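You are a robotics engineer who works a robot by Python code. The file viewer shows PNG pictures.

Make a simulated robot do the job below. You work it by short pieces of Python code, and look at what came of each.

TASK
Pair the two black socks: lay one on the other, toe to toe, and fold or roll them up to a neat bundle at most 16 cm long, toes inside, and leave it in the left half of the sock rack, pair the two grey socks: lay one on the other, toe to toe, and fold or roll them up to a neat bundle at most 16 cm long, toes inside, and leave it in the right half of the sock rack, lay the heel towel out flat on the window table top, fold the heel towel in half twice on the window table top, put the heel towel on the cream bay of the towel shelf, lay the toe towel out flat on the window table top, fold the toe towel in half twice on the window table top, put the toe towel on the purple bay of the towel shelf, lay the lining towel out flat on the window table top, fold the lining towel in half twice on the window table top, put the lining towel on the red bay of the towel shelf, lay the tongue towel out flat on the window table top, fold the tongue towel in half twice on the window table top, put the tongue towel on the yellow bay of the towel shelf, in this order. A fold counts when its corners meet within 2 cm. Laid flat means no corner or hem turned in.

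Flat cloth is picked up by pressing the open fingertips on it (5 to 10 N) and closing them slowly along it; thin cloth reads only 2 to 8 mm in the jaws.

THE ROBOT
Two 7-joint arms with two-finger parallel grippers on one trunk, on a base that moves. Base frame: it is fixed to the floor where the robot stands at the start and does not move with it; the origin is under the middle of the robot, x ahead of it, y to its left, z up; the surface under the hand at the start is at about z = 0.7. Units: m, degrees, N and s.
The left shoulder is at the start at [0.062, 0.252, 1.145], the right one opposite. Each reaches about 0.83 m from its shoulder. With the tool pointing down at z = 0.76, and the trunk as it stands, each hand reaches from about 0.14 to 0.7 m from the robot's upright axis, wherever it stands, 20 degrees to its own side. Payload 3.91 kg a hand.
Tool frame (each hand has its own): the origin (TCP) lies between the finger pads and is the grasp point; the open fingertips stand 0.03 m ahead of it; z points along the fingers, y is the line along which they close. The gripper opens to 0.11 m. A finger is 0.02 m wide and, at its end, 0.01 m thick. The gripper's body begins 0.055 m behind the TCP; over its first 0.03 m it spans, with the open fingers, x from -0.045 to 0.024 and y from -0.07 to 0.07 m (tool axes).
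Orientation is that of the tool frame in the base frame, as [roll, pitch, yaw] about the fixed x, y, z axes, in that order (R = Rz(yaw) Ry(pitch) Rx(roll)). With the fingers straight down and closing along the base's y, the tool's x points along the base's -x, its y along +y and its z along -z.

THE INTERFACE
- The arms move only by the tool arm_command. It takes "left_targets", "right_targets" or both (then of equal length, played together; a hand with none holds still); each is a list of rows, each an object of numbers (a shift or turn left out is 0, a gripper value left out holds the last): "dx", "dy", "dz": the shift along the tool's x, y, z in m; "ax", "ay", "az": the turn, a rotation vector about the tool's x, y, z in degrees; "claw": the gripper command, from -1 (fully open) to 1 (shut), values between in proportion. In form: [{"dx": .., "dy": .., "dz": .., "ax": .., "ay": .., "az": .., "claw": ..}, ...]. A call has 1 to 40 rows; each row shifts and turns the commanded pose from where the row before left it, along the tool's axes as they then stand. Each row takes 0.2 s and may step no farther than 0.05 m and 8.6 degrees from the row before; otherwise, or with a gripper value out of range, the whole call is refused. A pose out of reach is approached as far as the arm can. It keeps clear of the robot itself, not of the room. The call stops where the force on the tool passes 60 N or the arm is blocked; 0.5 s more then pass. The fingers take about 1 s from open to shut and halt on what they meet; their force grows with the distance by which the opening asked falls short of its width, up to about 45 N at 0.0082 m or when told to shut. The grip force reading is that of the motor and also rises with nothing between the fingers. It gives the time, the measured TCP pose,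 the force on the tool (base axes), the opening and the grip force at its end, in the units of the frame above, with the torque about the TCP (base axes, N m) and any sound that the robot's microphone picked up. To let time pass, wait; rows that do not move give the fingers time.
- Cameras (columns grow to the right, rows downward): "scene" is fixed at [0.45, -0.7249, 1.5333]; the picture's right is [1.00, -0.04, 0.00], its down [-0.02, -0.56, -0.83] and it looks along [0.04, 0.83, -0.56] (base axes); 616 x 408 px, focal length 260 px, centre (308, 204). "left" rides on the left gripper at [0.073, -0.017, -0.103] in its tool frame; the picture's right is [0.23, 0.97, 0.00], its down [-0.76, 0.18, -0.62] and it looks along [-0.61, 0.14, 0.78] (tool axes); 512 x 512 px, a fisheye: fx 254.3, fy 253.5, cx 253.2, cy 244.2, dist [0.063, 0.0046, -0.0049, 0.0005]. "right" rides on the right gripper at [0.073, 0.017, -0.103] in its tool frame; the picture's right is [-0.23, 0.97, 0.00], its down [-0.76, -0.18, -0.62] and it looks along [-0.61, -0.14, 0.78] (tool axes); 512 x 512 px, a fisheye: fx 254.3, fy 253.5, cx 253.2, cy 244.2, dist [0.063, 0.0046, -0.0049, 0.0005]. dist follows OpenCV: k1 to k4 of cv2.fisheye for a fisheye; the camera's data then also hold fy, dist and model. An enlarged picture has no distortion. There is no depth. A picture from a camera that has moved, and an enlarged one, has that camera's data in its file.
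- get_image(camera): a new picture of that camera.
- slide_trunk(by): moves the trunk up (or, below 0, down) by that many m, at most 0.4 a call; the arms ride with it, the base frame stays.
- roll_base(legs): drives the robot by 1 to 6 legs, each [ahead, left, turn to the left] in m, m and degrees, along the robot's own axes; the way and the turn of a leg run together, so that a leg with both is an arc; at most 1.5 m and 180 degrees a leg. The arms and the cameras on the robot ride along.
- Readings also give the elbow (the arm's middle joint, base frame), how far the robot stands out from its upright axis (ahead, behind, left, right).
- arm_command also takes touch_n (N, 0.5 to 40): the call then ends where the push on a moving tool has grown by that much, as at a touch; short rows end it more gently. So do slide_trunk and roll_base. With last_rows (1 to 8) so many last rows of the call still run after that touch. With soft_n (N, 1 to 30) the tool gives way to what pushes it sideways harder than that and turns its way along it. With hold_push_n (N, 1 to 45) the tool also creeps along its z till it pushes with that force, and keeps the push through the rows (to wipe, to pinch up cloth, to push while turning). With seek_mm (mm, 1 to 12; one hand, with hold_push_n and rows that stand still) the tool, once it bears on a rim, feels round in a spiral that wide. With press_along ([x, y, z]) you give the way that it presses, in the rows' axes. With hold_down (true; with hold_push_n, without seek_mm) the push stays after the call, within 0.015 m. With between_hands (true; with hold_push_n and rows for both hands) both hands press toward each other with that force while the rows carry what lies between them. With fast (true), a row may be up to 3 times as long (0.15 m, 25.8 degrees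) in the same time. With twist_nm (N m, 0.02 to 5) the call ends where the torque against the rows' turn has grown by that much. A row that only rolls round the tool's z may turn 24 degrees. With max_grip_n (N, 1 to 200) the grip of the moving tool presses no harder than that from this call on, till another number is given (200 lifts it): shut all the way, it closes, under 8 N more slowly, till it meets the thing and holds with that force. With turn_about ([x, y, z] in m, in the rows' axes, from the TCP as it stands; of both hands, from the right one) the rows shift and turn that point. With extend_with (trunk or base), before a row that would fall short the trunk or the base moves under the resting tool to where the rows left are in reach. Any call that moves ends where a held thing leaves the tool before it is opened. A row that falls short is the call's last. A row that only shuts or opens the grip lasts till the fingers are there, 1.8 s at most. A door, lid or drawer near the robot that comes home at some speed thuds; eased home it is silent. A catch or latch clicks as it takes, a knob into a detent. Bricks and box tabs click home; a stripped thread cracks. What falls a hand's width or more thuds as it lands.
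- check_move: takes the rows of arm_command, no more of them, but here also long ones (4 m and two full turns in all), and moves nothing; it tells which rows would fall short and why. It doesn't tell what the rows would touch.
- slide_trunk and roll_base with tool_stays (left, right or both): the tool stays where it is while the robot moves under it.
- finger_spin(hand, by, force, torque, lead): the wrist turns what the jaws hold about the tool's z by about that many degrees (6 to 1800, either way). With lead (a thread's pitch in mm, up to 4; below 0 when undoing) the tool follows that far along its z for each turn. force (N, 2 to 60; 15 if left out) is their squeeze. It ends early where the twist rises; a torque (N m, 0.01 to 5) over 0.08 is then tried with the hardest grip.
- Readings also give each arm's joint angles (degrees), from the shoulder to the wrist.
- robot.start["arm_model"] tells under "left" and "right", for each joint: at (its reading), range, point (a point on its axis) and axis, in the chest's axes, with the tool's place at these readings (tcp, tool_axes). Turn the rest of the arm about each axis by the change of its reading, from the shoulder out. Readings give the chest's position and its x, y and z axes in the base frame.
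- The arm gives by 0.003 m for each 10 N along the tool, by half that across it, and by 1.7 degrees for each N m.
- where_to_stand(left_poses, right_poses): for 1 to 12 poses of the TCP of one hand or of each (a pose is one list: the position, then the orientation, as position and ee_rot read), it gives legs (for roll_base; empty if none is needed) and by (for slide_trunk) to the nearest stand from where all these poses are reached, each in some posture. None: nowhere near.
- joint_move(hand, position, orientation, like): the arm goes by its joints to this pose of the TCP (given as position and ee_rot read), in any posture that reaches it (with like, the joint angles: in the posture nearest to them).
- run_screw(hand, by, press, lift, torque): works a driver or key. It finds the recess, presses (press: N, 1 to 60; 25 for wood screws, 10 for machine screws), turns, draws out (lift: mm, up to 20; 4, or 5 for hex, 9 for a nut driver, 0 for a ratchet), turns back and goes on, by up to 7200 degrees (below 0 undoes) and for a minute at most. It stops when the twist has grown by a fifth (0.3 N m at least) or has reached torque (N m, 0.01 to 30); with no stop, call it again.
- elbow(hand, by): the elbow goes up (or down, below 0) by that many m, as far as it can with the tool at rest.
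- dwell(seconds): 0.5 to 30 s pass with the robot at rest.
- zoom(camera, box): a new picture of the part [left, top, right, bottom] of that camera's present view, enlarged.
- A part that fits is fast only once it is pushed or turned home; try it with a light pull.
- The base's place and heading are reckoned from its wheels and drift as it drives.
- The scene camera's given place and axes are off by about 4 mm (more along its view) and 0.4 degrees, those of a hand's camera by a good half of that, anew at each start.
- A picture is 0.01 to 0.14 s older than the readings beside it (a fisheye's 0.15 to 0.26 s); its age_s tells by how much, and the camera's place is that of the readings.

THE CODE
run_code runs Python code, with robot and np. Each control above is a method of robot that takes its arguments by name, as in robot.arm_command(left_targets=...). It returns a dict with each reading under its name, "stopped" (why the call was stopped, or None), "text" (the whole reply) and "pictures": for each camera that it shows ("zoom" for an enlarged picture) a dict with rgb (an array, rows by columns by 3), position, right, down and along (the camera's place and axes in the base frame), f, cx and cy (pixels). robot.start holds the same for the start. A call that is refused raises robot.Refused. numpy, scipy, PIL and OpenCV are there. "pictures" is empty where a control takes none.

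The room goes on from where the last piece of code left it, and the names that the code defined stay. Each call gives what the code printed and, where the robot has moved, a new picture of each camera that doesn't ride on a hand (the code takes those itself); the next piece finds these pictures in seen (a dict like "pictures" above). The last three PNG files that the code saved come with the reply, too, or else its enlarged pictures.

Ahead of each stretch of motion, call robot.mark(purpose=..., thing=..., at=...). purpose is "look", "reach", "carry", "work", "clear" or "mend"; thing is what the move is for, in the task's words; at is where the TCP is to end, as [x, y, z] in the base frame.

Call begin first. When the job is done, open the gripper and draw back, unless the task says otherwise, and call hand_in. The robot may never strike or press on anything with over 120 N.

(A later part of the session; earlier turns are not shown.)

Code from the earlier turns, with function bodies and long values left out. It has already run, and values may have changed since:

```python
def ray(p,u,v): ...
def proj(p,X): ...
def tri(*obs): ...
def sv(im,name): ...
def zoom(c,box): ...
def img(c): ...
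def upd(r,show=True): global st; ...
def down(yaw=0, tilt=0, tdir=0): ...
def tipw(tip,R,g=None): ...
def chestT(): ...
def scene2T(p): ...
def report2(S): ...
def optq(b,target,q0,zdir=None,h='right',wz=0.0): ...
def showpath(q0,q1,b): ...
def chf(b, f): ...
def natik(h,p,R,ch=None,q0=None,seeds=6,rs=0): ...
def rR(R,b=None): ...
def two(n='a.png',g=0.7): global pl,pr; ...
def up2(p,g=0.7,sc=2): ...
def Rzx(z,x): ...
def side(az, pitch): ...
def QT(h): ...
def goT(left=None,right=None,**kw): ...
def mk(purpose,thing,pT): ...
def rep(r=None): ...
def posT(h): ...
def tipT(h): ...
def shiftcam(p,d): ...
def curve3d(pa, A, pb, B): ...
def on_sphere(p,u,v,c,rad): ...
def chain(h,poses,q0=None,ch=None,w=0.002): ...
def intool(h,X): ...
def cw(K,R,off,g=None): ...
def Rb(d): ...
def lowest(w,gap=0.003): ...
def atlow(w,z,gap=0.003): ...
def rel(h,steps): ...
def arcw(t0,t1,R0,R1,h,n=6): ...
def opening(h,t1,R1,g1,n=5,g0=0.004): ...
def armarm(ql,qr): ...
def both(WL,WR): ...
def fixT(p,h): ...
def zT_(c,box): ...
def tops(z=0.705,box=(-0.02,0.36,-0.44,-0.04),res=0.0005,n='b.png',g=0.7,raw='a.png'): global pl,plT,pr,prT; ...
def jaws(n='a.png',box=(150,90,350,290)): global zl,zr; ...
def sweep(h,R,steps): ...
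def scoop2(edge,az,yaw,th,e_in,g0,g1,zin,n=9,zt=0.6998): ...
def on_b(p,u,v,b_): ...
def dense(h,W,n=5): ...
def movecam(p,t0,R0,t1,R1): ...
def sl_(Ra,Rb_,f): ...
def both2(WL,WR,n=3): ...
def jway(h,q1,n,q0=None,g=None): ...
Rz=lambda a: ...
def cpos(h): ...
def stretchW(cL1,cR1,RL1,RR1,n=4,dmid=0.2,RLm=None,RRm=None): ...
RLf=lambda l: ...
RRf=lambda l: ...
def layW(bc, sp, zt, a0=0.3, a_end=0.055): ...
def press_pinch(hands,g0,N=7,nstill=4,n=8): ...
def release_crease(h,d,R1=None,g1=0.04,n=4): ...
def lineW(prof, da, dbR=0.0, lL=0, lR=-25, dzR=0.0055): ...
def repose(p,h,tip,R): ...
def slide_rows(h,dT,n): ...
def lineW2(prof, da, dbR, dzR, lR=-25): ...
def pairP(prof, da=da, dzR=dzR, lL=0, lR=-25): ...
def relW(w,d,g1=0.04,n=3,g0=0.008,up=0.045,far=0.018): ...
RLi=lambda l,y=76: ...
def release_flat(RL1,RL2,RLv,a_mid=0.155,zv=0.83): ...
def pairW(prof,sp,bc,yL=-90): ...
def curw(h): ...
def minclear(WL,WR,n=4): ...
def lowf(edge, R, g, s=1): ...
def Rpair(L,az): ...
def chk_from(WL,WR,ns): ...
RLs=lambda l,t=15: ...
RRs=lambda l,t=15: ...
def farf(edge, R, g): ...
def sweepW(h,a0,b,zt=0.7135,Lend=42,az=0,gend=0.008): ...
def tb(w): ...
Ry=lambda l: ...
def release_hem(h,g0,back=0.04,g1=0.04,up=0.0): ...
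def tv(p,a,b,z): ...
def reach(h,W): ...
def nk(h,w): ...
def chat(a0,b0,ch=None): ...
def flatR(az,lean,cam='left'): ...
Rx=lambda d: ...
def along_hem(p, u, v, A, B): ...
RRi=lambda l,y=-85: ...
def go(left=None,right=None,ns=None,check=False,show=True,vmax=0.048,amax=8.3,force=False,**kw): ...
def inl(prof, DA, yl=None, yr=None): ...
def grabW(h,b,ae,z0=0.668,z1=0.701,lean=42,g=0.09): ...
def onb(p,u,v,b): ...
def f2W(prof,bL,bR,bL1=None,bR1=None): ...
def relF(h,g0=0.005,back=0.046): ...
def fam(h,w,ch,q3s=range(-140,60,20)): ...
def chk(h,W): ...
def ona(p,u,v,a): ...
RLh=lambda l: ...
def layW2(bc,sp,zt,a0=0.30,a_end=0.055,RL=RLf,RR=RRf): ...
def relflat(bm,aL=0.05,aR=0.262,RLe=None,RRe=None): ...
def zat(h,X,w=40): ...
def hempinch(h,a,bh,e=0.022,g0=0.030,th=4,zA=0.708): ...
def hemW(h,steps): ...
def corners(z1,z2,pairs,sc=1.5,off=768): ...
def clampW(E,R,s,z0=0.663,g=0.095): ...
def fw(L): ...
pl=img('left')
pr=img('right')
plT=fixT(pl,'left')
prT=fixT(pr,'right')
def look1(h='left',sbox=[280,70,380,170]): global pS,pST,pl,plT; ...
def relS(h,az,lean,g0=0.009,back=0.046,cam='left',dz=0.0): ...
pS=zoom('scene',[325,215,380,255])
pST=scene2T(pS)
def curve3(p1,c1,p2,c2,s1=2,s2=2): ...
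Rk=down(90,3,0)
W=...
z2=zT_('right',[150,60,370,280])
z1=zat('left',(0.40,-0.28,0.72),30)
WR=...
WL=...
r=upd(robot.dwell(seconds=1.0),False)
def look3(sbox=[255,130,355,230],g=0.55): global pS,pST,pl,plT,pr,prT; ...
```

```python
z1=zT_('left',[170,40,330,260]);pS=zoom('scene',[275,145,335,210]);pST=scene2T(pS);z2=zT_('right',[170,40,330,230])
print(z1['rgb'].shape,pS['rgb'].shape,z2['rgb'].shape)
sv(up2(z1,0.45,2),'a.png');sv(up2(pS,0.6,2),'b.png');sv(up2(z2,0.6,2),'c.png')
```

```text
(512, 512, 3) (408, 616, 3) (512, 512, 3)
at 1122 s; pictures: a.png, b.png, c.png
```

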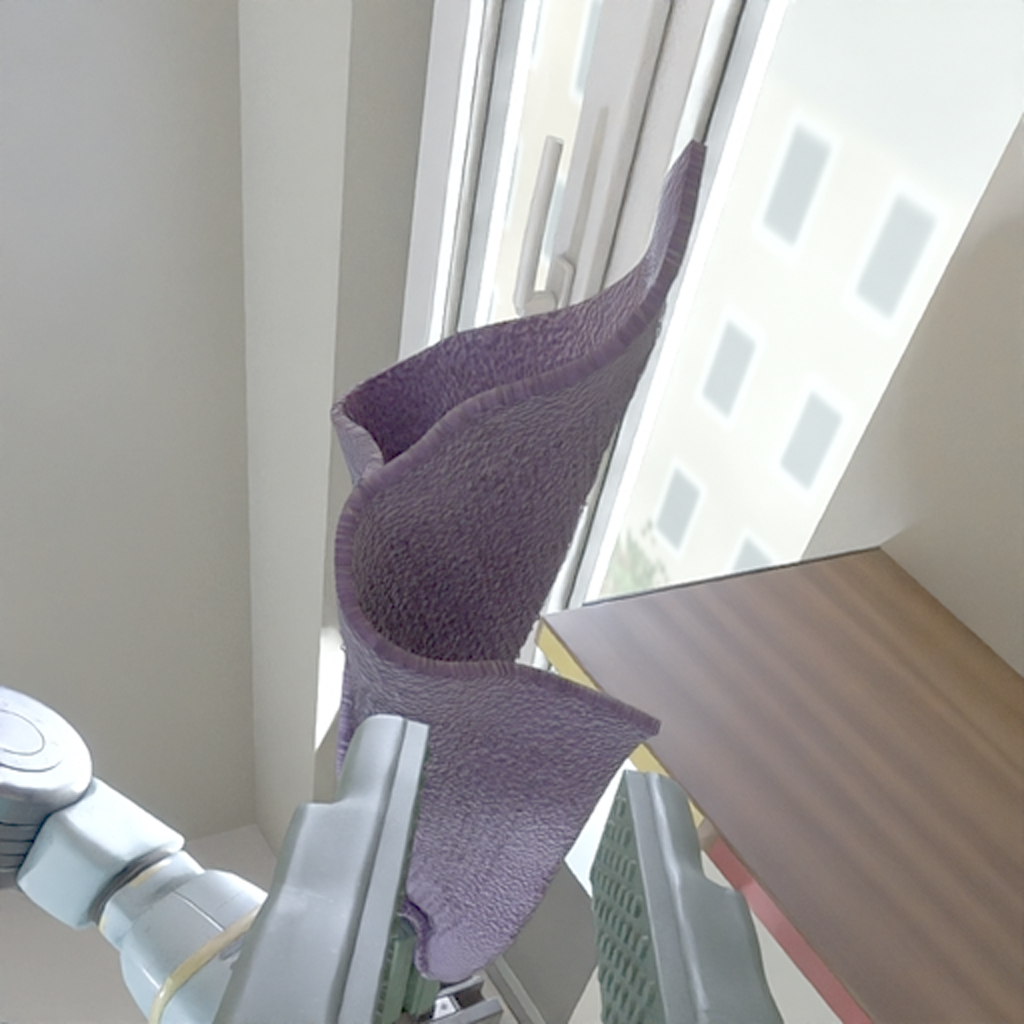

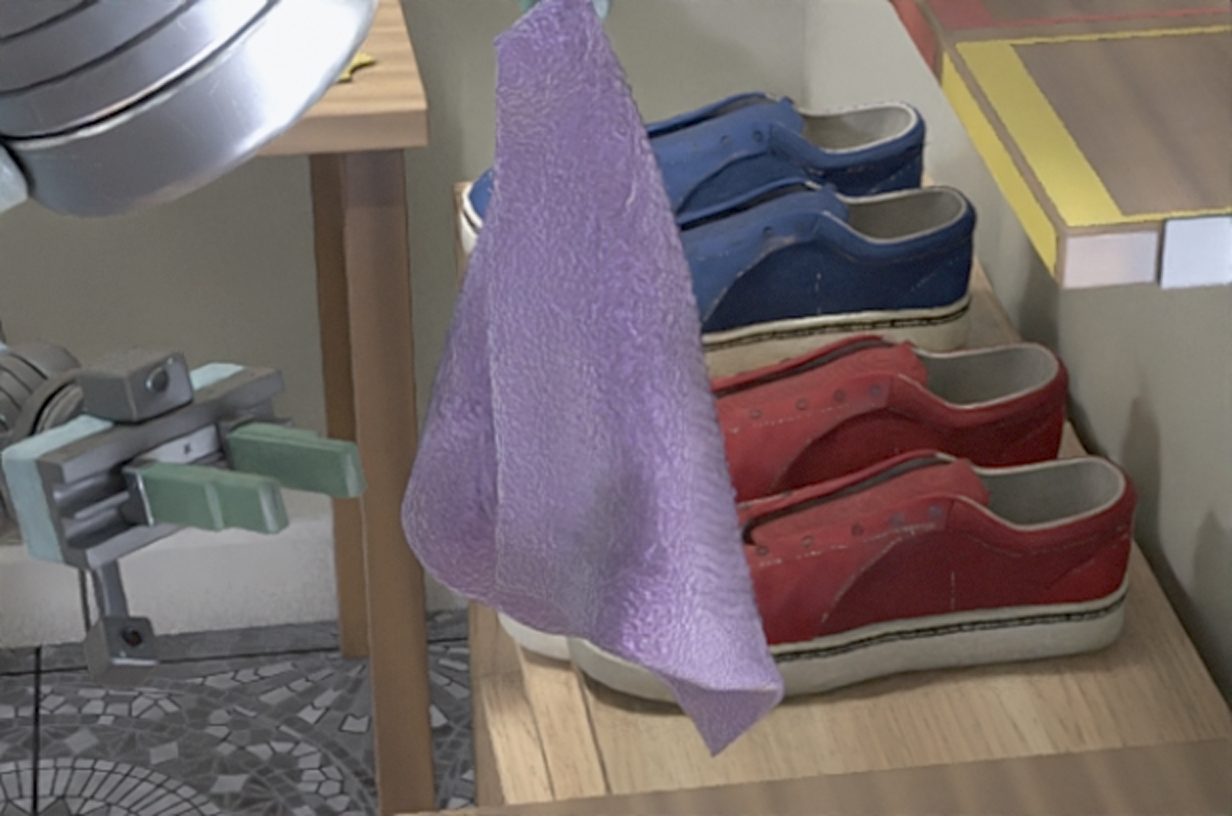

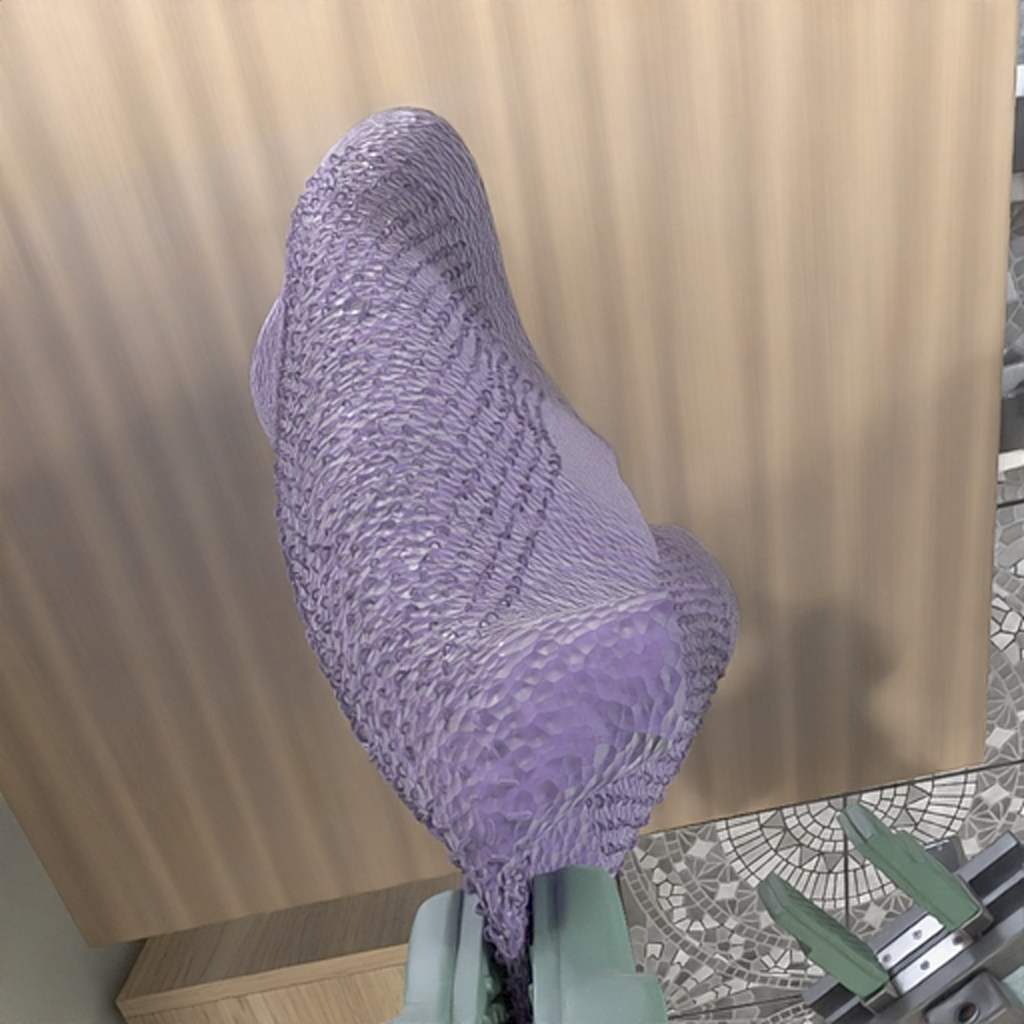

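```python
def onsph(p,u,v,c,r):
    o,d=ray(p,u,v);w=o-c;b=w@d;D=b*b-(w@w-r*r);return o+d*(-b-np.sqrt(max(D,0))),D>0
H=tipT('right')
for L in(0.20,0.21,0.22,0.23): print(L,onsph(z1,657/2,728/2,H,L),onsph(z1,515/2,668/2,H,L+0.004),onsph(z1,420/2,662/2,H,L+0.01))
print(tri((z1,697/2,143/2),(pST,716/2,755/2)),tri((z1,340/2,570/2),(pST,405/2,520/2)),z1['position'])
print(tri((z1,378/2,465/2),(pST,497/2,608/2)))
```

```text
0.2 (array([ 0.22831631, -0.12614147,  0.96679665]), np.True_) (array([ 0.19351033, -0.14807781,  0.95645013]), np.True_) (array([ 0.16894994, -0.15370687,  0.95361555]), np.True_)
0.21 (array([ 0.2200711 , -0.11953815,  0.95870693]), np.True_) (array([ 0.18728029, -0.14067837,  0.94918592]), np.True_) (array([ 0.16388691, -0.14600269,  0.94645839]), np.True_)
0.22 (array([ 0.21210053, -0.11315477,  0.95088667]), np.True_) (array([ 0.18117531, -0.13342747,  0.94206754]), np.True_) (array([ 0.15890178, -0.13841706,  0.93941137]), np.True_)
0.23 (array([ 0.20434765, -0.10694574,  0.94328   ]), np.True_) (array([ 0.17517342, -0.126299  ,  0.93506935]), np.True_) (array([ 0.15398195, -0.13093079,  0.93245665]), np.True_)
(array([ 0.2668, -0.2193,  0.8687]), [0.002, 0.002]) (array([ 0.1614, -0.1829,  0.9506]), [0.0027, 0.0027]) [0.06474395 0.00485844 0.80630896]
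(array([ 0.1883, -0.2193,  0.9404]), [0.0032, 0.0032])
at 1122 s; pictures: none, as the robot has not moved
```

```python
def moved(p,H0,R0,H1,R1):
    q=dict(p);D=R1*R0.inv();q['position']=H1+D.apply(np.array(p['position'])-H0)
    for k in('right','down','along'): q[k]=D.apply(np.array(p[k]))
    return q
H0,R0=tipT('right'),QT('right');z1o=z1
WR=[tipw((0.225,-0.2,1.15),down(110)),tipw((0.23,-0.195,1.15),down(148)),tipw((0.23,-0.195,1.15),down(167))]
WL=[tipw((0.138,-0.07,0.925),side(-60,17)),tipw((0.135,-0.075,0.945),side(-66,18)),tipw((0.137,-0.085,0.955),side(-70,18),0.03)]
minclear(WL,WR,2)
mk('reach','toe towel',WL[-1][0])
r=goT(WL,WR,ns=[4,5,4],show=False);r=upd(robot.dwell(seconds=1.5),False);rep(r)
z1=zT_('left',[150,60,350,280]);pS=zoom('scene',[270,145,330,210]);pST=scene2T(pS);z2=zT_('right',[150,40,350,290])
sv(up2(z1,0.45,2),'a.png');sv(up2(pS,0.6,2),'b.png');sv(up2(z2,0.6,2),'c.png')
```

```text
armarm (0.273, 'finger', 'finger', 5) L (0.083, 'cam/top', 0) R (0.112, 'finger/shelf', 0) err 0
t 1127.0 stop None
  left tip [ 0.137 -0.086  0.955] gap 0.0303 F [0.6, -0.7, 0.0] q [45.8, 52.5, -55.8, 123.9, 18.9, 22.6, 25.7] (0.116, 'cam/top')
  right tip [ 0.23  -0.198  1.151] gap 0.005 F [-0.6, 0.3, -0.2] q [144.3, 16.5, -86.4, 79.8, 114.1, -105.0, -100.4] (0.121, 'finger/shelf')
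at 1128 s; pictures: scene, a.png, b.png, c.png
```

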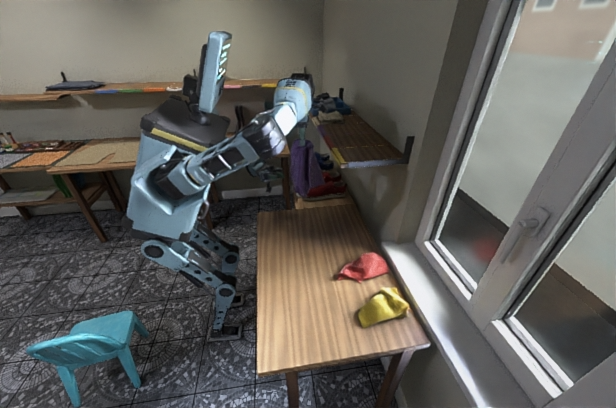

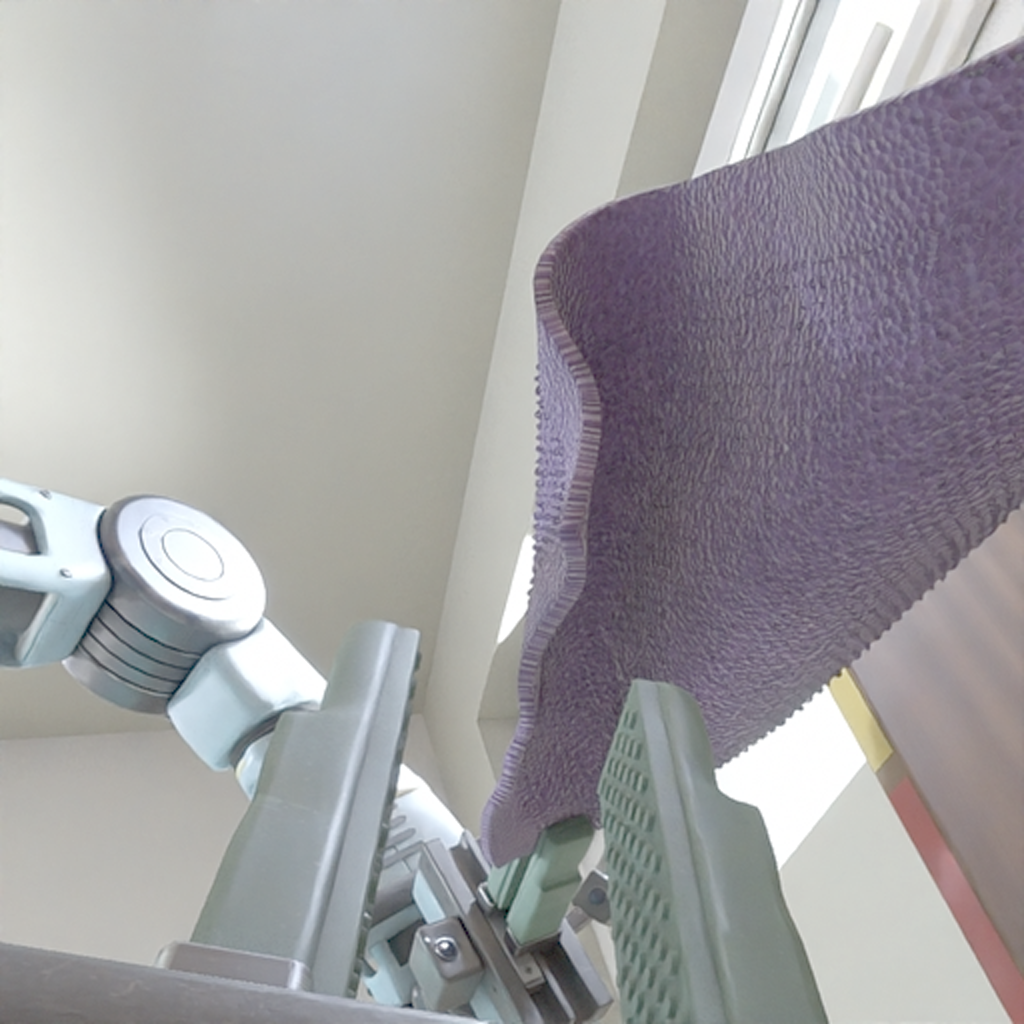

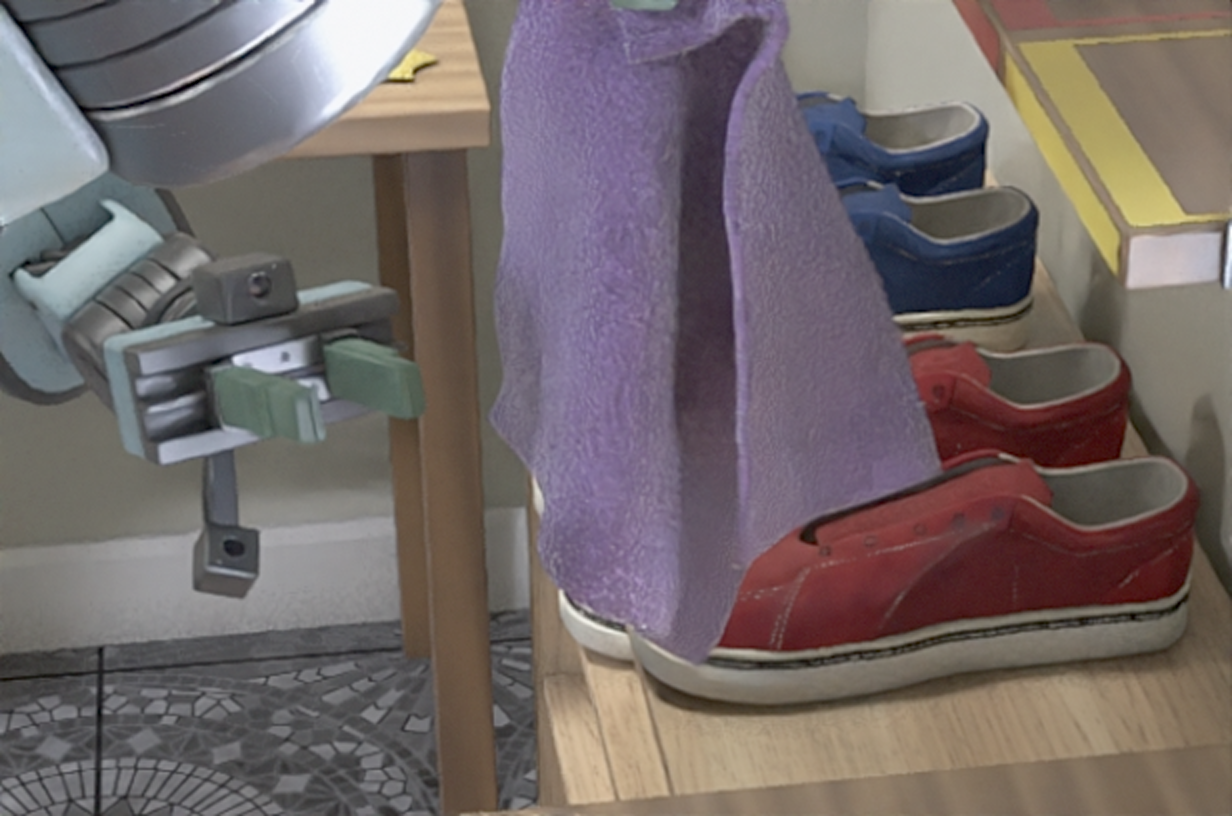

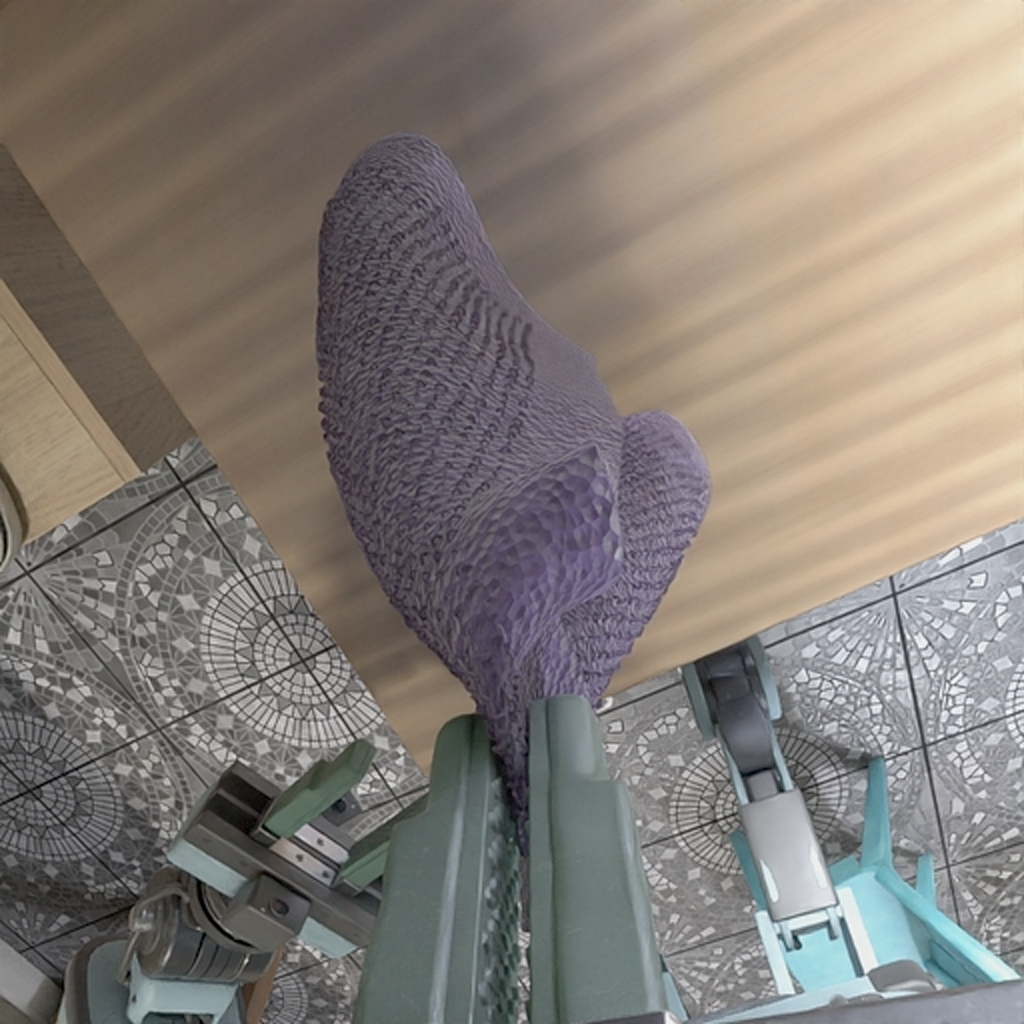

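```python
zo=moved(z1o,H0,R0,tipT('right'),QT('right'))
print(tri((z1,577/2,540/2),(pST,492/2,417/2)),tri((z1,577/2,540/2),(zo,657/2,728/2)))
curve3(z1,[(577,540),(585,480),(590,410),(570,350),(545,280)],zo,[(657,728),(600,695),(520,668),(470,668),(420,663),(370,640),(345,590),(345,520)])
curve3(z1,[(572,595),(545,635),(530,680),(525,730),(505,790)],zo,[(657,728),(625,765),(590,825),(550,890),(515,935),(470,972)])
print(intool('left',tri((z1,577/2,540/2),(pST,492/2,417/2))[0]))
```

```text
(array([ 0.1732, -0.1502,  0.9768]), [0.0006, 0.0006]) (array([ 0.1757, -0.1574,  0.985 ]), [0.002, 0.002])
(577, 540) [([0.179, -0.161, 0.986], 0.0001, [639, 718])]
(585, 480) [([0.184, -0.175, 0.981], 0.0001, [596, 694])]
(590, 410) [([0.191, -0.197, 0.977], 0.0, [522, 669]), ([0.192, -0.199, 0.978], 0.0003, [514, 668]), ([0.193, -0.2, 0.979], 0.0004, [509, 668]), ([0.194, -0.201, 0.979], 0.0005, [506, 668]), ([0.194, -0.202, 0.98], 0.0006, [500, 668]), ([0.195, -0.203, 0.98], 0.0007, [497, 668]), ([0.195, -0.204, 0.981], 0.0008, [492, 668]), ([0.196, -0.206, 0.982], 0.0009, [486, 668]), ([0.197, -0.206, 0.982], 0.001, [483, 668]), ([0.197, -0.208, 0.983], 0.0011, [478, 668]), ([0.198, -0.208, 0.984], 0.0012, [474, 668]), ([0.198, -0.209, 0.984], 0.0013, [471, 668]), ([0.199, -0.21, 0.984], 0.0014, [467, 668]), ([0.199, -0.211, 0.985], 0.0015, [463, 667]), ([0.2, -0.212, 0.986], 0.0017, [458, 667]), ([0.201, -0.214, 0.986], 0.0019, [453, 666]), ([0.202, -0.215, 0.987], 0.0021, [448, 666]), ([0.202, -0.216, 0.987], 0.0022, [444, 665]), ([0.203, -0.217, 0.988], 0.0024, [439, 665]), ([0.204, -0.218, 0.988], 0.0026, [434, 664]), ([0.204, -0.219, 0.989], 0.0028, [428, 664]), ([0.205, -0.221, 0.99], 0.003, [423, 663])]
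(570, 350) [([0.194, -0.222, 0.977], 0.0, [437, 665]), ([0.194, -0.223, 0.977], 0.0001, [434, 664]), ([0.194, -0.224, 0.978], 0.0002, [430, 664]), ([0.195, -0.225, 0.978], 0.0004, [425, 663]), ([0.196, -0.226, 0.978], 0.0005, [421, 663])]
(545, 280) [([0.189, -0.236, 0.968], 0.0, [393, 651])]
(572, 595) [([0.179, -0.156, 0.998], 0.0, [643, 745])]
(545, 635) [([0.178, -0.161, 1.017], 0.0001, [611, 789])]
(530, 680) [([0.179, -0.163, 1.035], 0.0001, [590, 826])]
(525, 730) [([0.183, -0.163, 1.057], 0.0001, [569, 858])]
(505, 790) [([0.186, -0.168, 1.092], 0.0, [533, 912])]
[0.002  0.0123 0.1063]
at 1128 s; pictures: none, as the robot has not moved
```

```python
M=np.array([0.1748,-0.153,0.980]);Rm=side(-70,18);off=np.array([0.006,0,0.005])
W=[cw(M,Rm,off+[0,0,0.042]),cw(M,Rm,off)]
mk('reach','toe towel',W[-1][0])
r=goT(W,None,ns=[2,3],show=False);rep(r)
z1=zT_('left',[170,100,330,270]);pS=zoom('scene',[275,160,315,200]);pST=scene2T(pS)
sv(up2(z1,0.45,1.5),'a.png');sv(up2(pS,0.6,1.5),'b.png')
```

```text
t 1129.3 stop None
  left tip [ 0.183 -0.173  0.995] gap 0.0303 F [-0.1, -0.6, 0.0] q [58.1, 36.3, -59.3, 118.5, 18.3, 8.9, 27.9] (0.155, 'cam/top')
  right tip [ 0.23  -0.198  1.151] gap 0.005 F [-0.4, -0.1, 0.0] q [144.3, 16.5, -86.4, 79.8, 114.1, -105.0, -100.4] (0.121, 'finger/shelf')
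at 1130 s; pictures: scene, a.png, b.png
```

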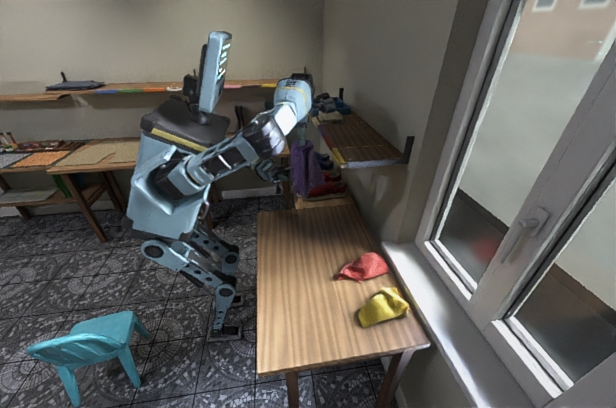

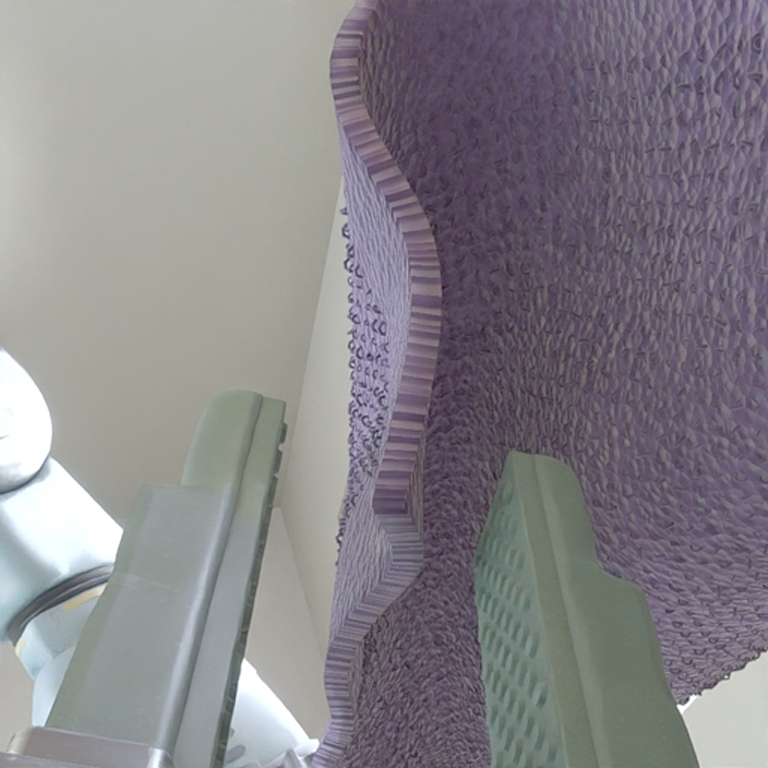

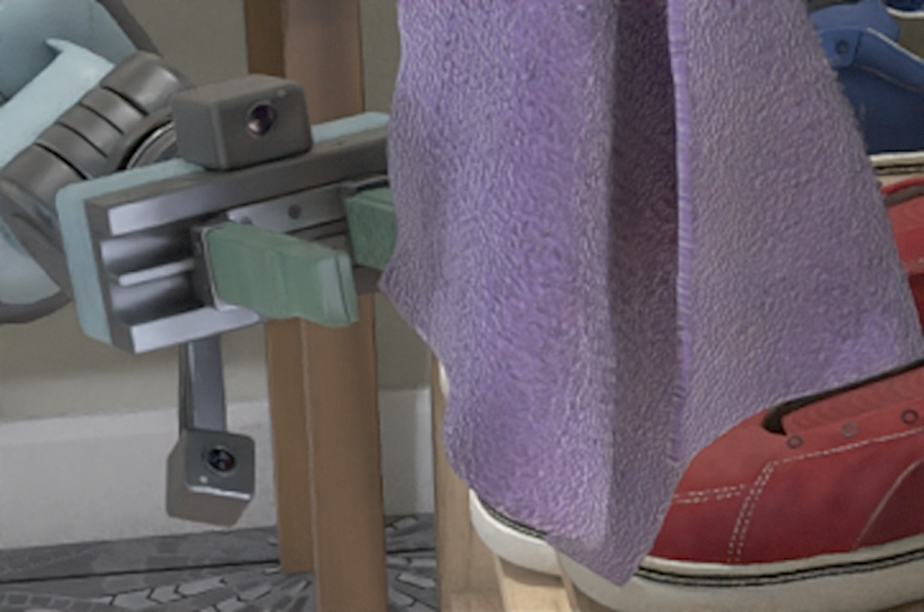

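```python
w=W[-1];r=goT([(w[0],w[1],0.0)],None,ns=[2],show=False);rep(r)
z1=zT_('left',[190,130,310,260]);sv(up2(z1,0.45,1.5),'a.png')
RxL=lambda t:down(-90,t,-90);RxR=lambda t:down(90,t,90)
WL=[tipw((0.188,-0.135,0.997),sl_(side(-70,18),RxL(75),0.6)),tipw((0.2,-0.088,1.025),RxL(58)),tipw((0.21,-0.088,1.085),RxL(27)),tipw((0.22,-0.10,1.14),RxL(0))]
WR=[tipw((0.222,-0.232,1.125),down(135,5,90)),tipw((0.212,-0.25,1.06),down(105,22,90)),tipw((0.205,-0.23,0.99),down(90,55,90)),tipw((0.20,-0.19,0.982),side(84,-3))]
goT(WL,WR,ns=[5,5,5,5],check=True);both2(WL,WR,2)
print([round(float(np.linalg.norm(a[0]+a[1].apply([0,0,0.03])-b[0]-b[1].apply([0,0,0.03]))),3) for a,b in zip(WL,WR)])
```

```text
t 1130.9 stop None
  left tip [ 0.182 -0.175  0.991] gap 0.0026 F [-0.3, 0.1, -0.4] q [57.7, 36.3, -59.4, 118.5, 18.2, 9.0, 27.8] (0.152, 'cam/top')
  right tip [ 0.23  -0.198  1.151] gap 0.005 F [0.1, -0.3, 0.2] q [144.3, 16.5, -86.4, 79.8, 114.1, -105.0, -100.4] (0.121, 'finger/shelf')
[5, 5, 5, 5] every row is in reach
0.0 0.0 (0.191, 'finger', 'finger') [ 77  46 -74 120  20   9  38] (0.142, 'body/shelf') [ 144   22  -88   85  116 -101  -85] (0.113, 'finger/shelf')
0.0 0.0 (0.192, 'finger', 'finger') [101  51 -94 119  17  14  53] (0.119, 'body/shelf') [144  27 -90  90 116 -97 -69] (0.107, 'finger/shelf')
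0.0 0.0 (0.18, 'finger', 'finger') [ 134   49 -121  119   11   18   73] (0.091, 'body/shelf') [140  34 -90  97 118 -88 -56] (0.092, 'body/shelf')
0.0 0.0 (0.191, 'finger', 'finger') [ 156   40 -138  115    6   28   88] (0.075, 'body/shelf') [137  42 -92 105 117 -78 -43] (0.072, 'body/shelf')
0.0 0.0 (0.18, 'finger', 'finger') [ 170   28 -144  111    0   35  104] (0.07, 'body/shelf') [127  50 -90 109 120 -62 -44] (0.064, 'body/shelf')
0.0 0.0 (0.199, 'finger', 'finger') [ 170   24 -134  103  -24   50  132] (0.082, 'body/shelf') [114  56 -88 112 127 -48 -51] (0.072, 'body/shelf')
0.0 0.0 (0.2, 'finger', 'finger') [ 170   17 -128   94  -31   65  140] (0.103, 'body/shelf') [ 99  57 -80 113 137 -36 -65] (0.088, 'body/shelf')
0.0 0.0 (0.214, 'finger', 'finger') [ 170    8 -126   82  -34   81  143] (0.11, 'finger/shelf') [ 78  54 -66 113 149 -31 -84] (0.112, 'body/shelf')
[0.164, 0.166, 0.171, 0.183]
at 1131 s; pictures: scene, a.png
```

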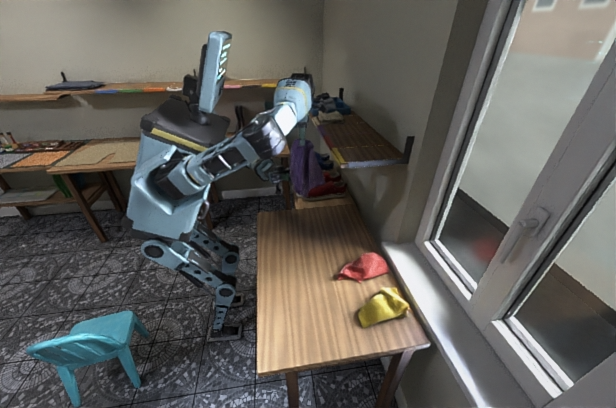

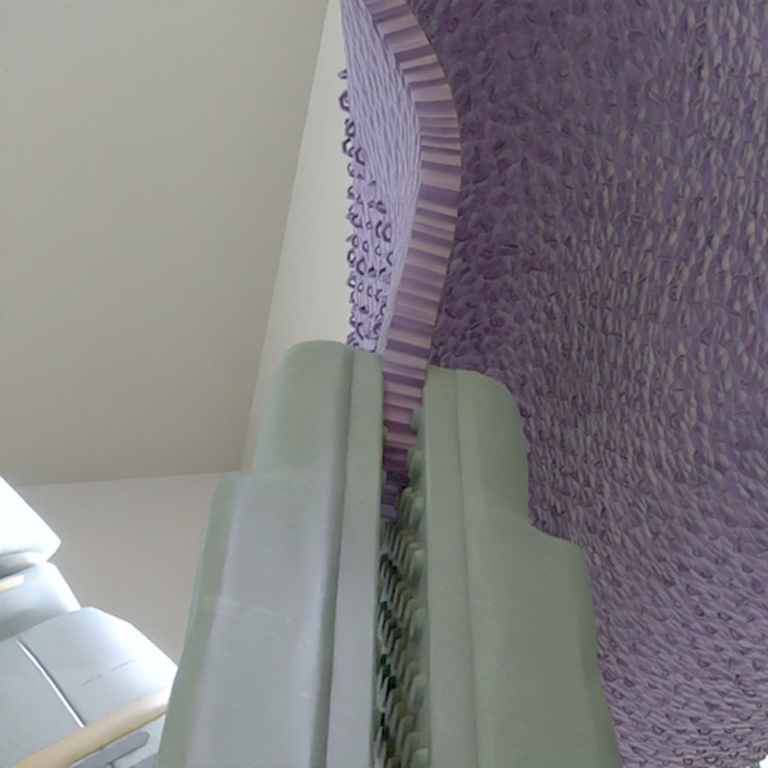

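```python
WL=[tipw((0.19,-0.14,0.997),side(-52,2)),tipw((0.2,-0.09,1.025),side(-45,-30)),tipw((0.21,-0.088,1.085),side(-50,-62)),tipw((0.22,-0.10,1.14),down(-65))]
goT(WL,WR,ns=[5,5,5,5],check=True);both2(WL,WR,2)
print([round(float(np.linalg.norm(a[0]+a[1].apply([0,0,0.03])-b[0]-b[1].apply([0,0,0.03]))),3) for a,b in zip(WL,WR)])
fam('right',tipw((0.17,-0.2,0.93),side(70,18)),chestT(),q3s=range(-140,60,30));
```

```text
[5, 5, 5, 5] every row is in reach
0.0 0.0 (0.193, 'finger', 'finger') [ 51  36 -51 128  15 -10  28] (0.17, 'body/shelf') [ 144   22  -88   85  116 -101  -85] (0.113, 'finger/shelf')
0.0 0.0 (0.194, 'finger', 'finger') [ 48  34 -46 136  10 -29  30] (0.175, 'body/shelf') [144  27 -90  90 116 -97 -69] (0.107, 'finger/shelf')
0.0 0.0 (0.174, 'finger', 'finger') [ 62  38 -46 142  25 -55  33] (0.157, 'body/shelf') [140  34 -90  97 118 -88 -56] (0.092, 'body/shelf')
0.0 0.0 (0.178, 'finger', 'finger') [ 77  37 -45 141  43 -77  36] (0.144, 'body/shelf') [137  42 -92 105 117 -78 -43] (0.072, 'body/shelf')
0.0 0.0 (0.165, 'finger', 'finger') [ 92  30 -45 131  63 -94  34] (0.122, 'body/shelf') [127  50 -90 109 120 -62 -44] (0.064, 'body/shelf')
0.0 0.0 (0.184, 'finger', 'finger') [ 104   23  -46  116   77 -107   32] (0.113, 'body/shelf') [114  56 -88 112 127 -48 -51] (0.072, 'body/shelf')
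0.0 0.0 (0.19, 'finger', 'finger') [ 115   17  -52  100   87 -115   23] (0.112, 'finger/shelf') [ 99  57 -80 113 137 -36 -65] (0.088, 'body/shelf')
0.0 0.0 (0.209, 'finger', 'finger') [ 132   13  -69   82  102 -115   11] (0.112, 'finger/shelf') [ 78  54 -66 113 149 -31 -84] (0.112, 'body/shelf')
[0.161, 0.164, 0.171, 0.183]
   [ 114   42 -140  113   74   64  -11] (0.09, 'cam/top')
   [  92   53 -110  113   57   47   -1] (0.092, 'cam/top')
   [ 68  54 -80 113  36  35  15] (0.09, 'cam/top')
   [ 45  47 -50 113   0  30  45] (0.092, 'cam/top')
   [ 27  26 -20 113 129 -42 -93] (0.075, 'fore/top')
   [ 27  26 -20 113 -51  42  87] (0.075, 'fore/top')
   [ 23 -11  10 113  95 -80 -75] (0.064, 'fore/top')
   [ 23 -11  10 113 -85  80 105] (0.064, 'fore/top')
at 1131 s; pictures: scene
```

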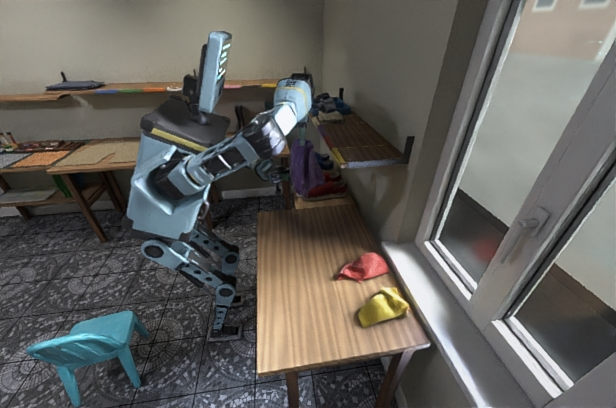

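```python
WL=[tipw((0.20,-0.145,0.997),side(-52,2)),tipw((0.218,-0.095,1.025),side(-46,-30)),tipw((0.225,-0.09,1.085),side(-52,-62)),tipw((0.225,-0.10,1.14),down(-68)),tipw((0.225,-0.10,1.147),down(-72))]
WR=[tipw((0.228,-0.235,1.125),down(125,3,90)),tipw((0.222,-0.255,1.06),down(80,20,60)),tipw((0.218,-0.23,0.99),side(56,-42)),tipw((0.205,-0.185,0.98),side(54,-8),None),tipw((0.198,-0.193,0.965),side(55,-2),0.04)]
WR2=[tipw((0.17,-0.235,0.93),side(56,8),0.035),tipw((0.155,-0.255,0.915),side(57,16),0.03)]
goT(WL,WR,ns=[5,5,5,5,3],check=True);both2(WL+[WL[-1]]*2,WR+WR2,1)
print([round(float(np.linalg.norm(a[0]+a[1].apply([0,0,0.03])-b[0]-b[1].apply([0,0,0.03]))),3) for a,b in zip(WL,WR)])
```

```text
[6, 6, 5, 5, 3] every row is in reach
0.0 0.0 (0.192, 'finger', 'finger') [ 51  34 -48 134   9 -29  33] (0.166, 'body/shelf') [145  25 -92  88 117 -98 -61] (0.099, 'finger/shelf')
0.0 0.0 (0.148, 'body', 'body') [ 79  38 -47 137  44 -73  35] (0.124, 'body/shelf') [141  42 -96 110 108 -74 -13] (0.083, 'body/shelf')
0.0 0.0 (0.145, 'finger', 'body') [ 105   24  -48  112   78 -105   27] (0.099, 'body/shelf') [121  56 -93 129  75 -43  23] (0.099, 'body/shelf')
0.0 0.0 (0.197, 'finger', 'body') [ 132   12  -70   81  102 -115    7] (0.107, 'finger/shelf') [ 65  53 -57 134  23 -24  38] (0.154, 'body/shelf')
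0.0 0.0 (0.229, 'finger', 'finger') [ 133   12  -70   80  103 -115    2] (0.11, 'finger/shelf') [ 55  52 -52 132  17 -14  36] (0.17, 'cam/top')
0.0 0.0 (0.29, 'finger', 'finger') [ 134   12  -70   80  103 -115    2] (0.111, 'finger/shelf') [ 34  54 -41 126  15  10  29] (0.111, 'cam/top')
0.0 0.0 (0.32, 'finger', 'finger') [ 134   12  -71   80  103 -115    2] (0.11, 'finger/shelf') [ 28  53 -39 120  14  25  26] (0.079, 'cam/top')
[0.159, 0.164, 0.169, 0.182, 0.206]
at 1131 s; pictures: scene
```

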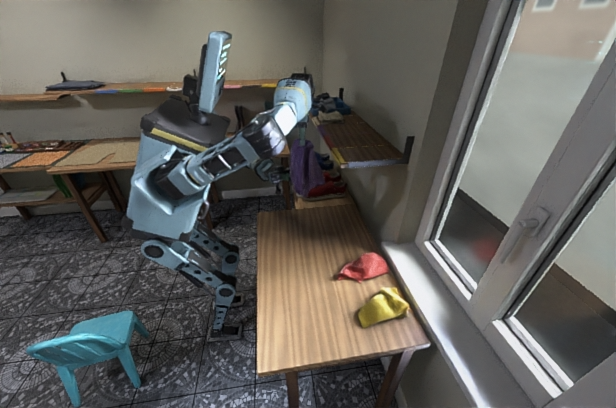

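```python
WL=WL[:4]
WR=WR[:2]+[tipw((0.218,-0.23,0.995),side(56,-42)),tipw((0.207,-0.178,0.992),side(54,-8),None)]
mk('work','toe towel',WL[-1][0])
r=goT(WL,WR,ns=[6,6,5,5],show=False);rep(r)
w=WR[-1]
WR2=[(w[0],w[1],0.035),tipw((0.178,-0.22,0.965),side(55,2)),tipw((0.15,-0.25,0.925),side(57,16),0.03)]
mk('clear','toe towel',WR2[-1][0])
r=goT(None,WR2,ns=[2,2,3],show=False);r=upd(robot.dwell(seconds=1.5),False);rep(r)
look3([240,130,380,260])
z2=zT_('right',[170,30,370,270]);sv(up2(z2,0.45,2),'c.png')
```

```text
t 1136.3 stop None
  left tip [ 0.224 -0.097  1.141] gap 0.0027 F [-0.4, -0.5, -1.5] q [134.6, 13.8, -73.2, 81.6, 104.6, -112.1, 6.2] (0.109, 'finger/shelf')
  right tip [ 0.206 -0.177  0.993] gap 0.0051 F [0.6, 0.5, 1.0] q [83.0, 55.3, -75.1, 134.5, 5.2, -23.7, 62.2] (0.147, 'body/shelf')
t 1140.3 stop None
  left tip [ 0.224 -0.099  1.142] gap 0.0027 F [-0.2, -0.2, -1.2] q [134.5, 13.7, -73.2, 81.5, 104.5, -112.0, 6.2] (0.109, 'finger/shelf')
  right tip [ 0.151 -0.251  0.925] gap 0.0299 F [-0.3, 0.8, 0.1] q [16.8, 40.5, -21.6, 122.8, -27.0, 24.5, 62.5] (0.089, 'cam/top')
at 1143 s; pictures: scene, a.png, b.png, c.png
```

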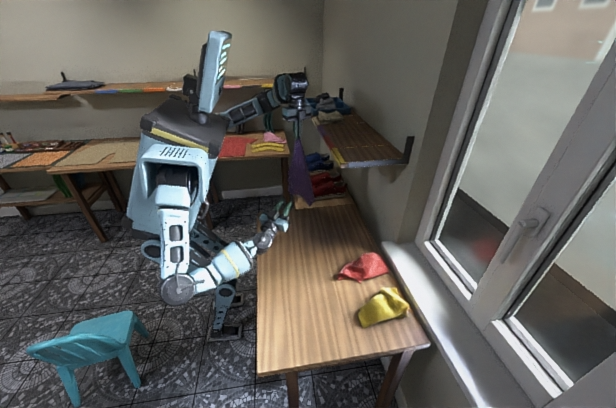

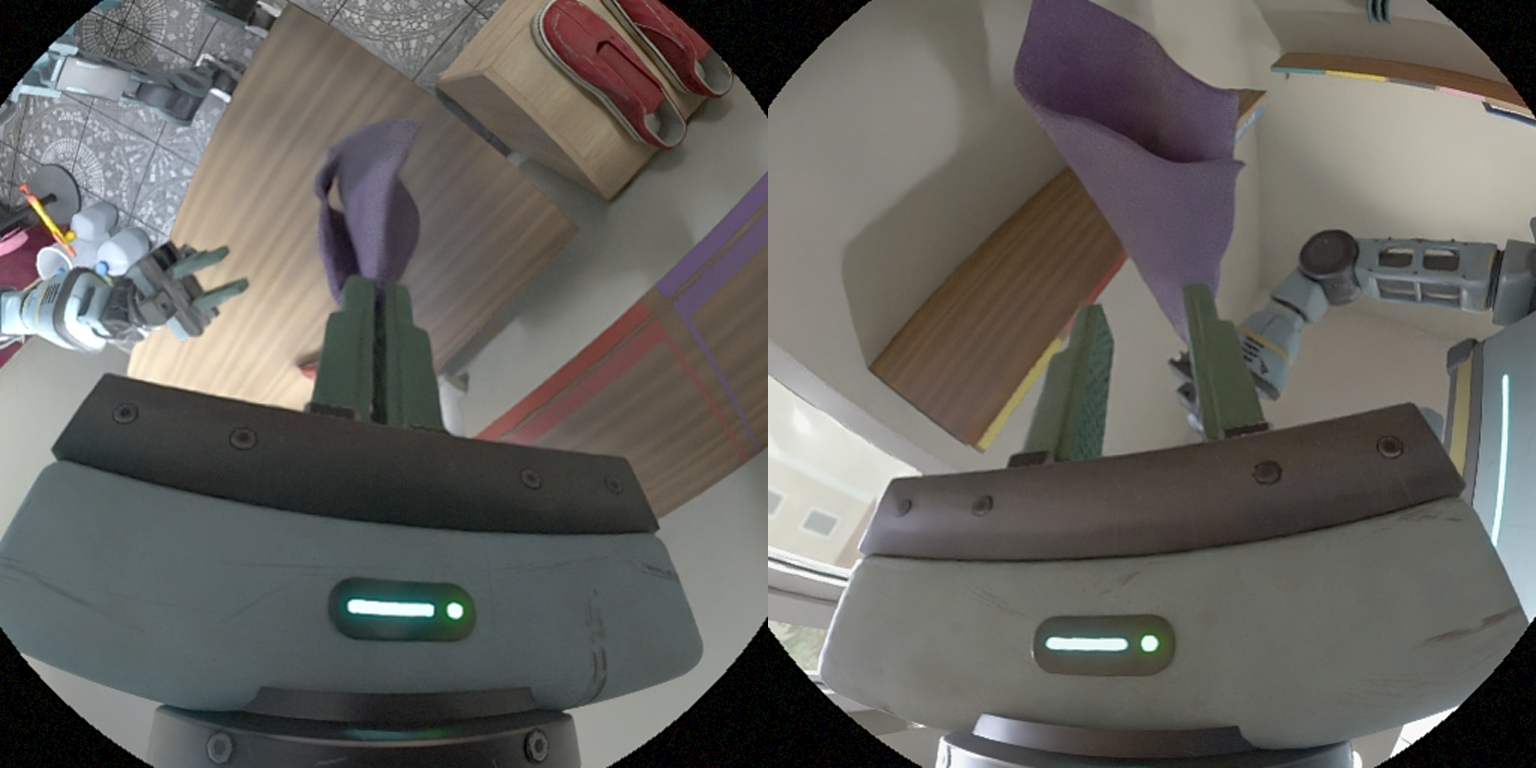

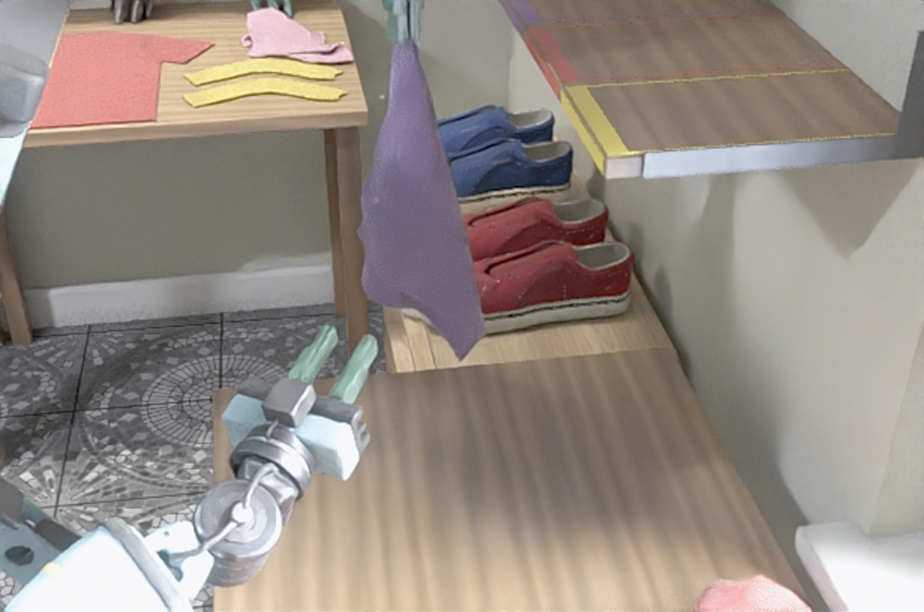

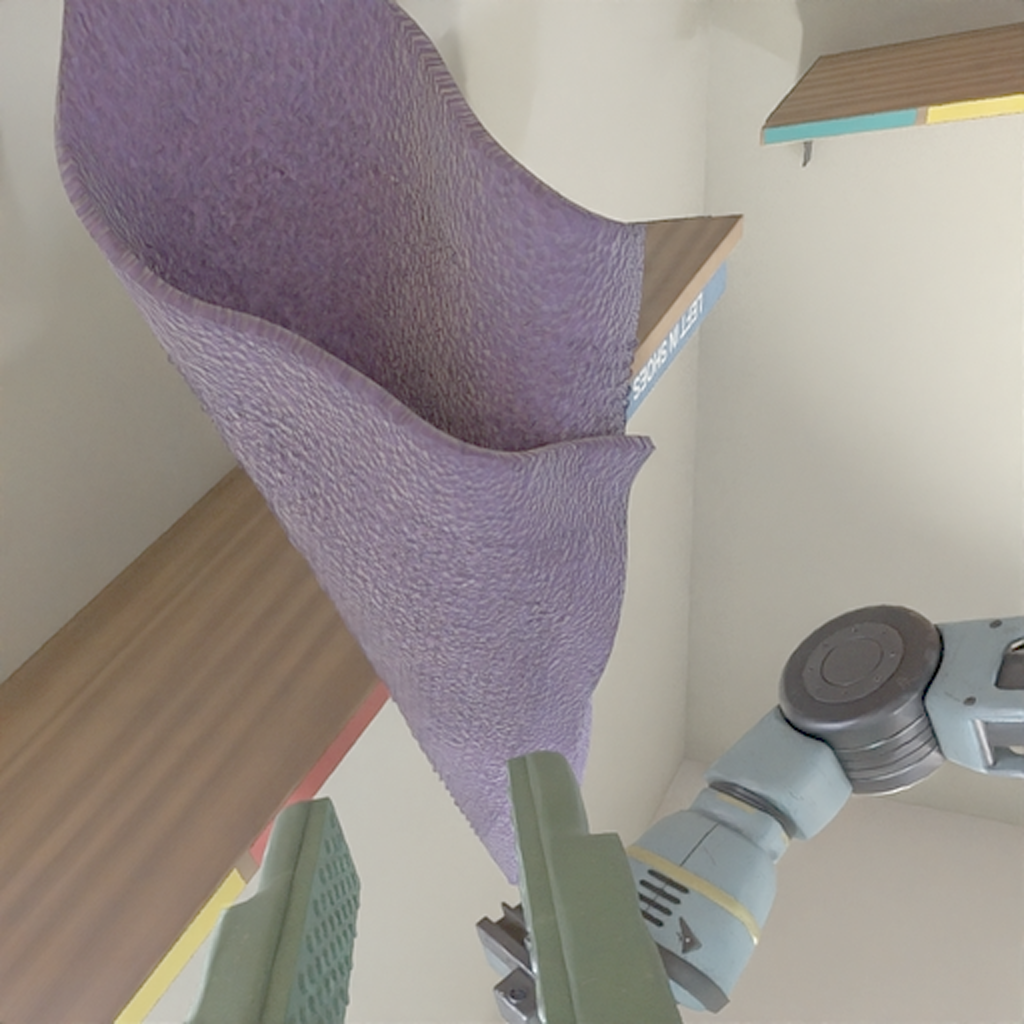

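```python
z1=zT_('left',[180,60,300,210]);sv(up2(z1,0.5,2),'a.png')
print(tri((z2,652/2,445/2),(pST,358/1.5,232/1.5)),tri((z2,652/2,445/2),(plT,331/1.5,148/1.5)))
N_=tri((z2,652/2,445/2),(plT,331/1.5,148/1.5))[0];print(proj(z1,N_)*2)
```

```text
(array([ 0.1674, -0.0914,  0.9395]), [0.0002, 0.0002]) (array([ 0.1705, -0.0909,  0.9405]), [0.0029, 0.0029])
[395.8616424  317.75243069]
at 1144 s; pictures: a.png
```

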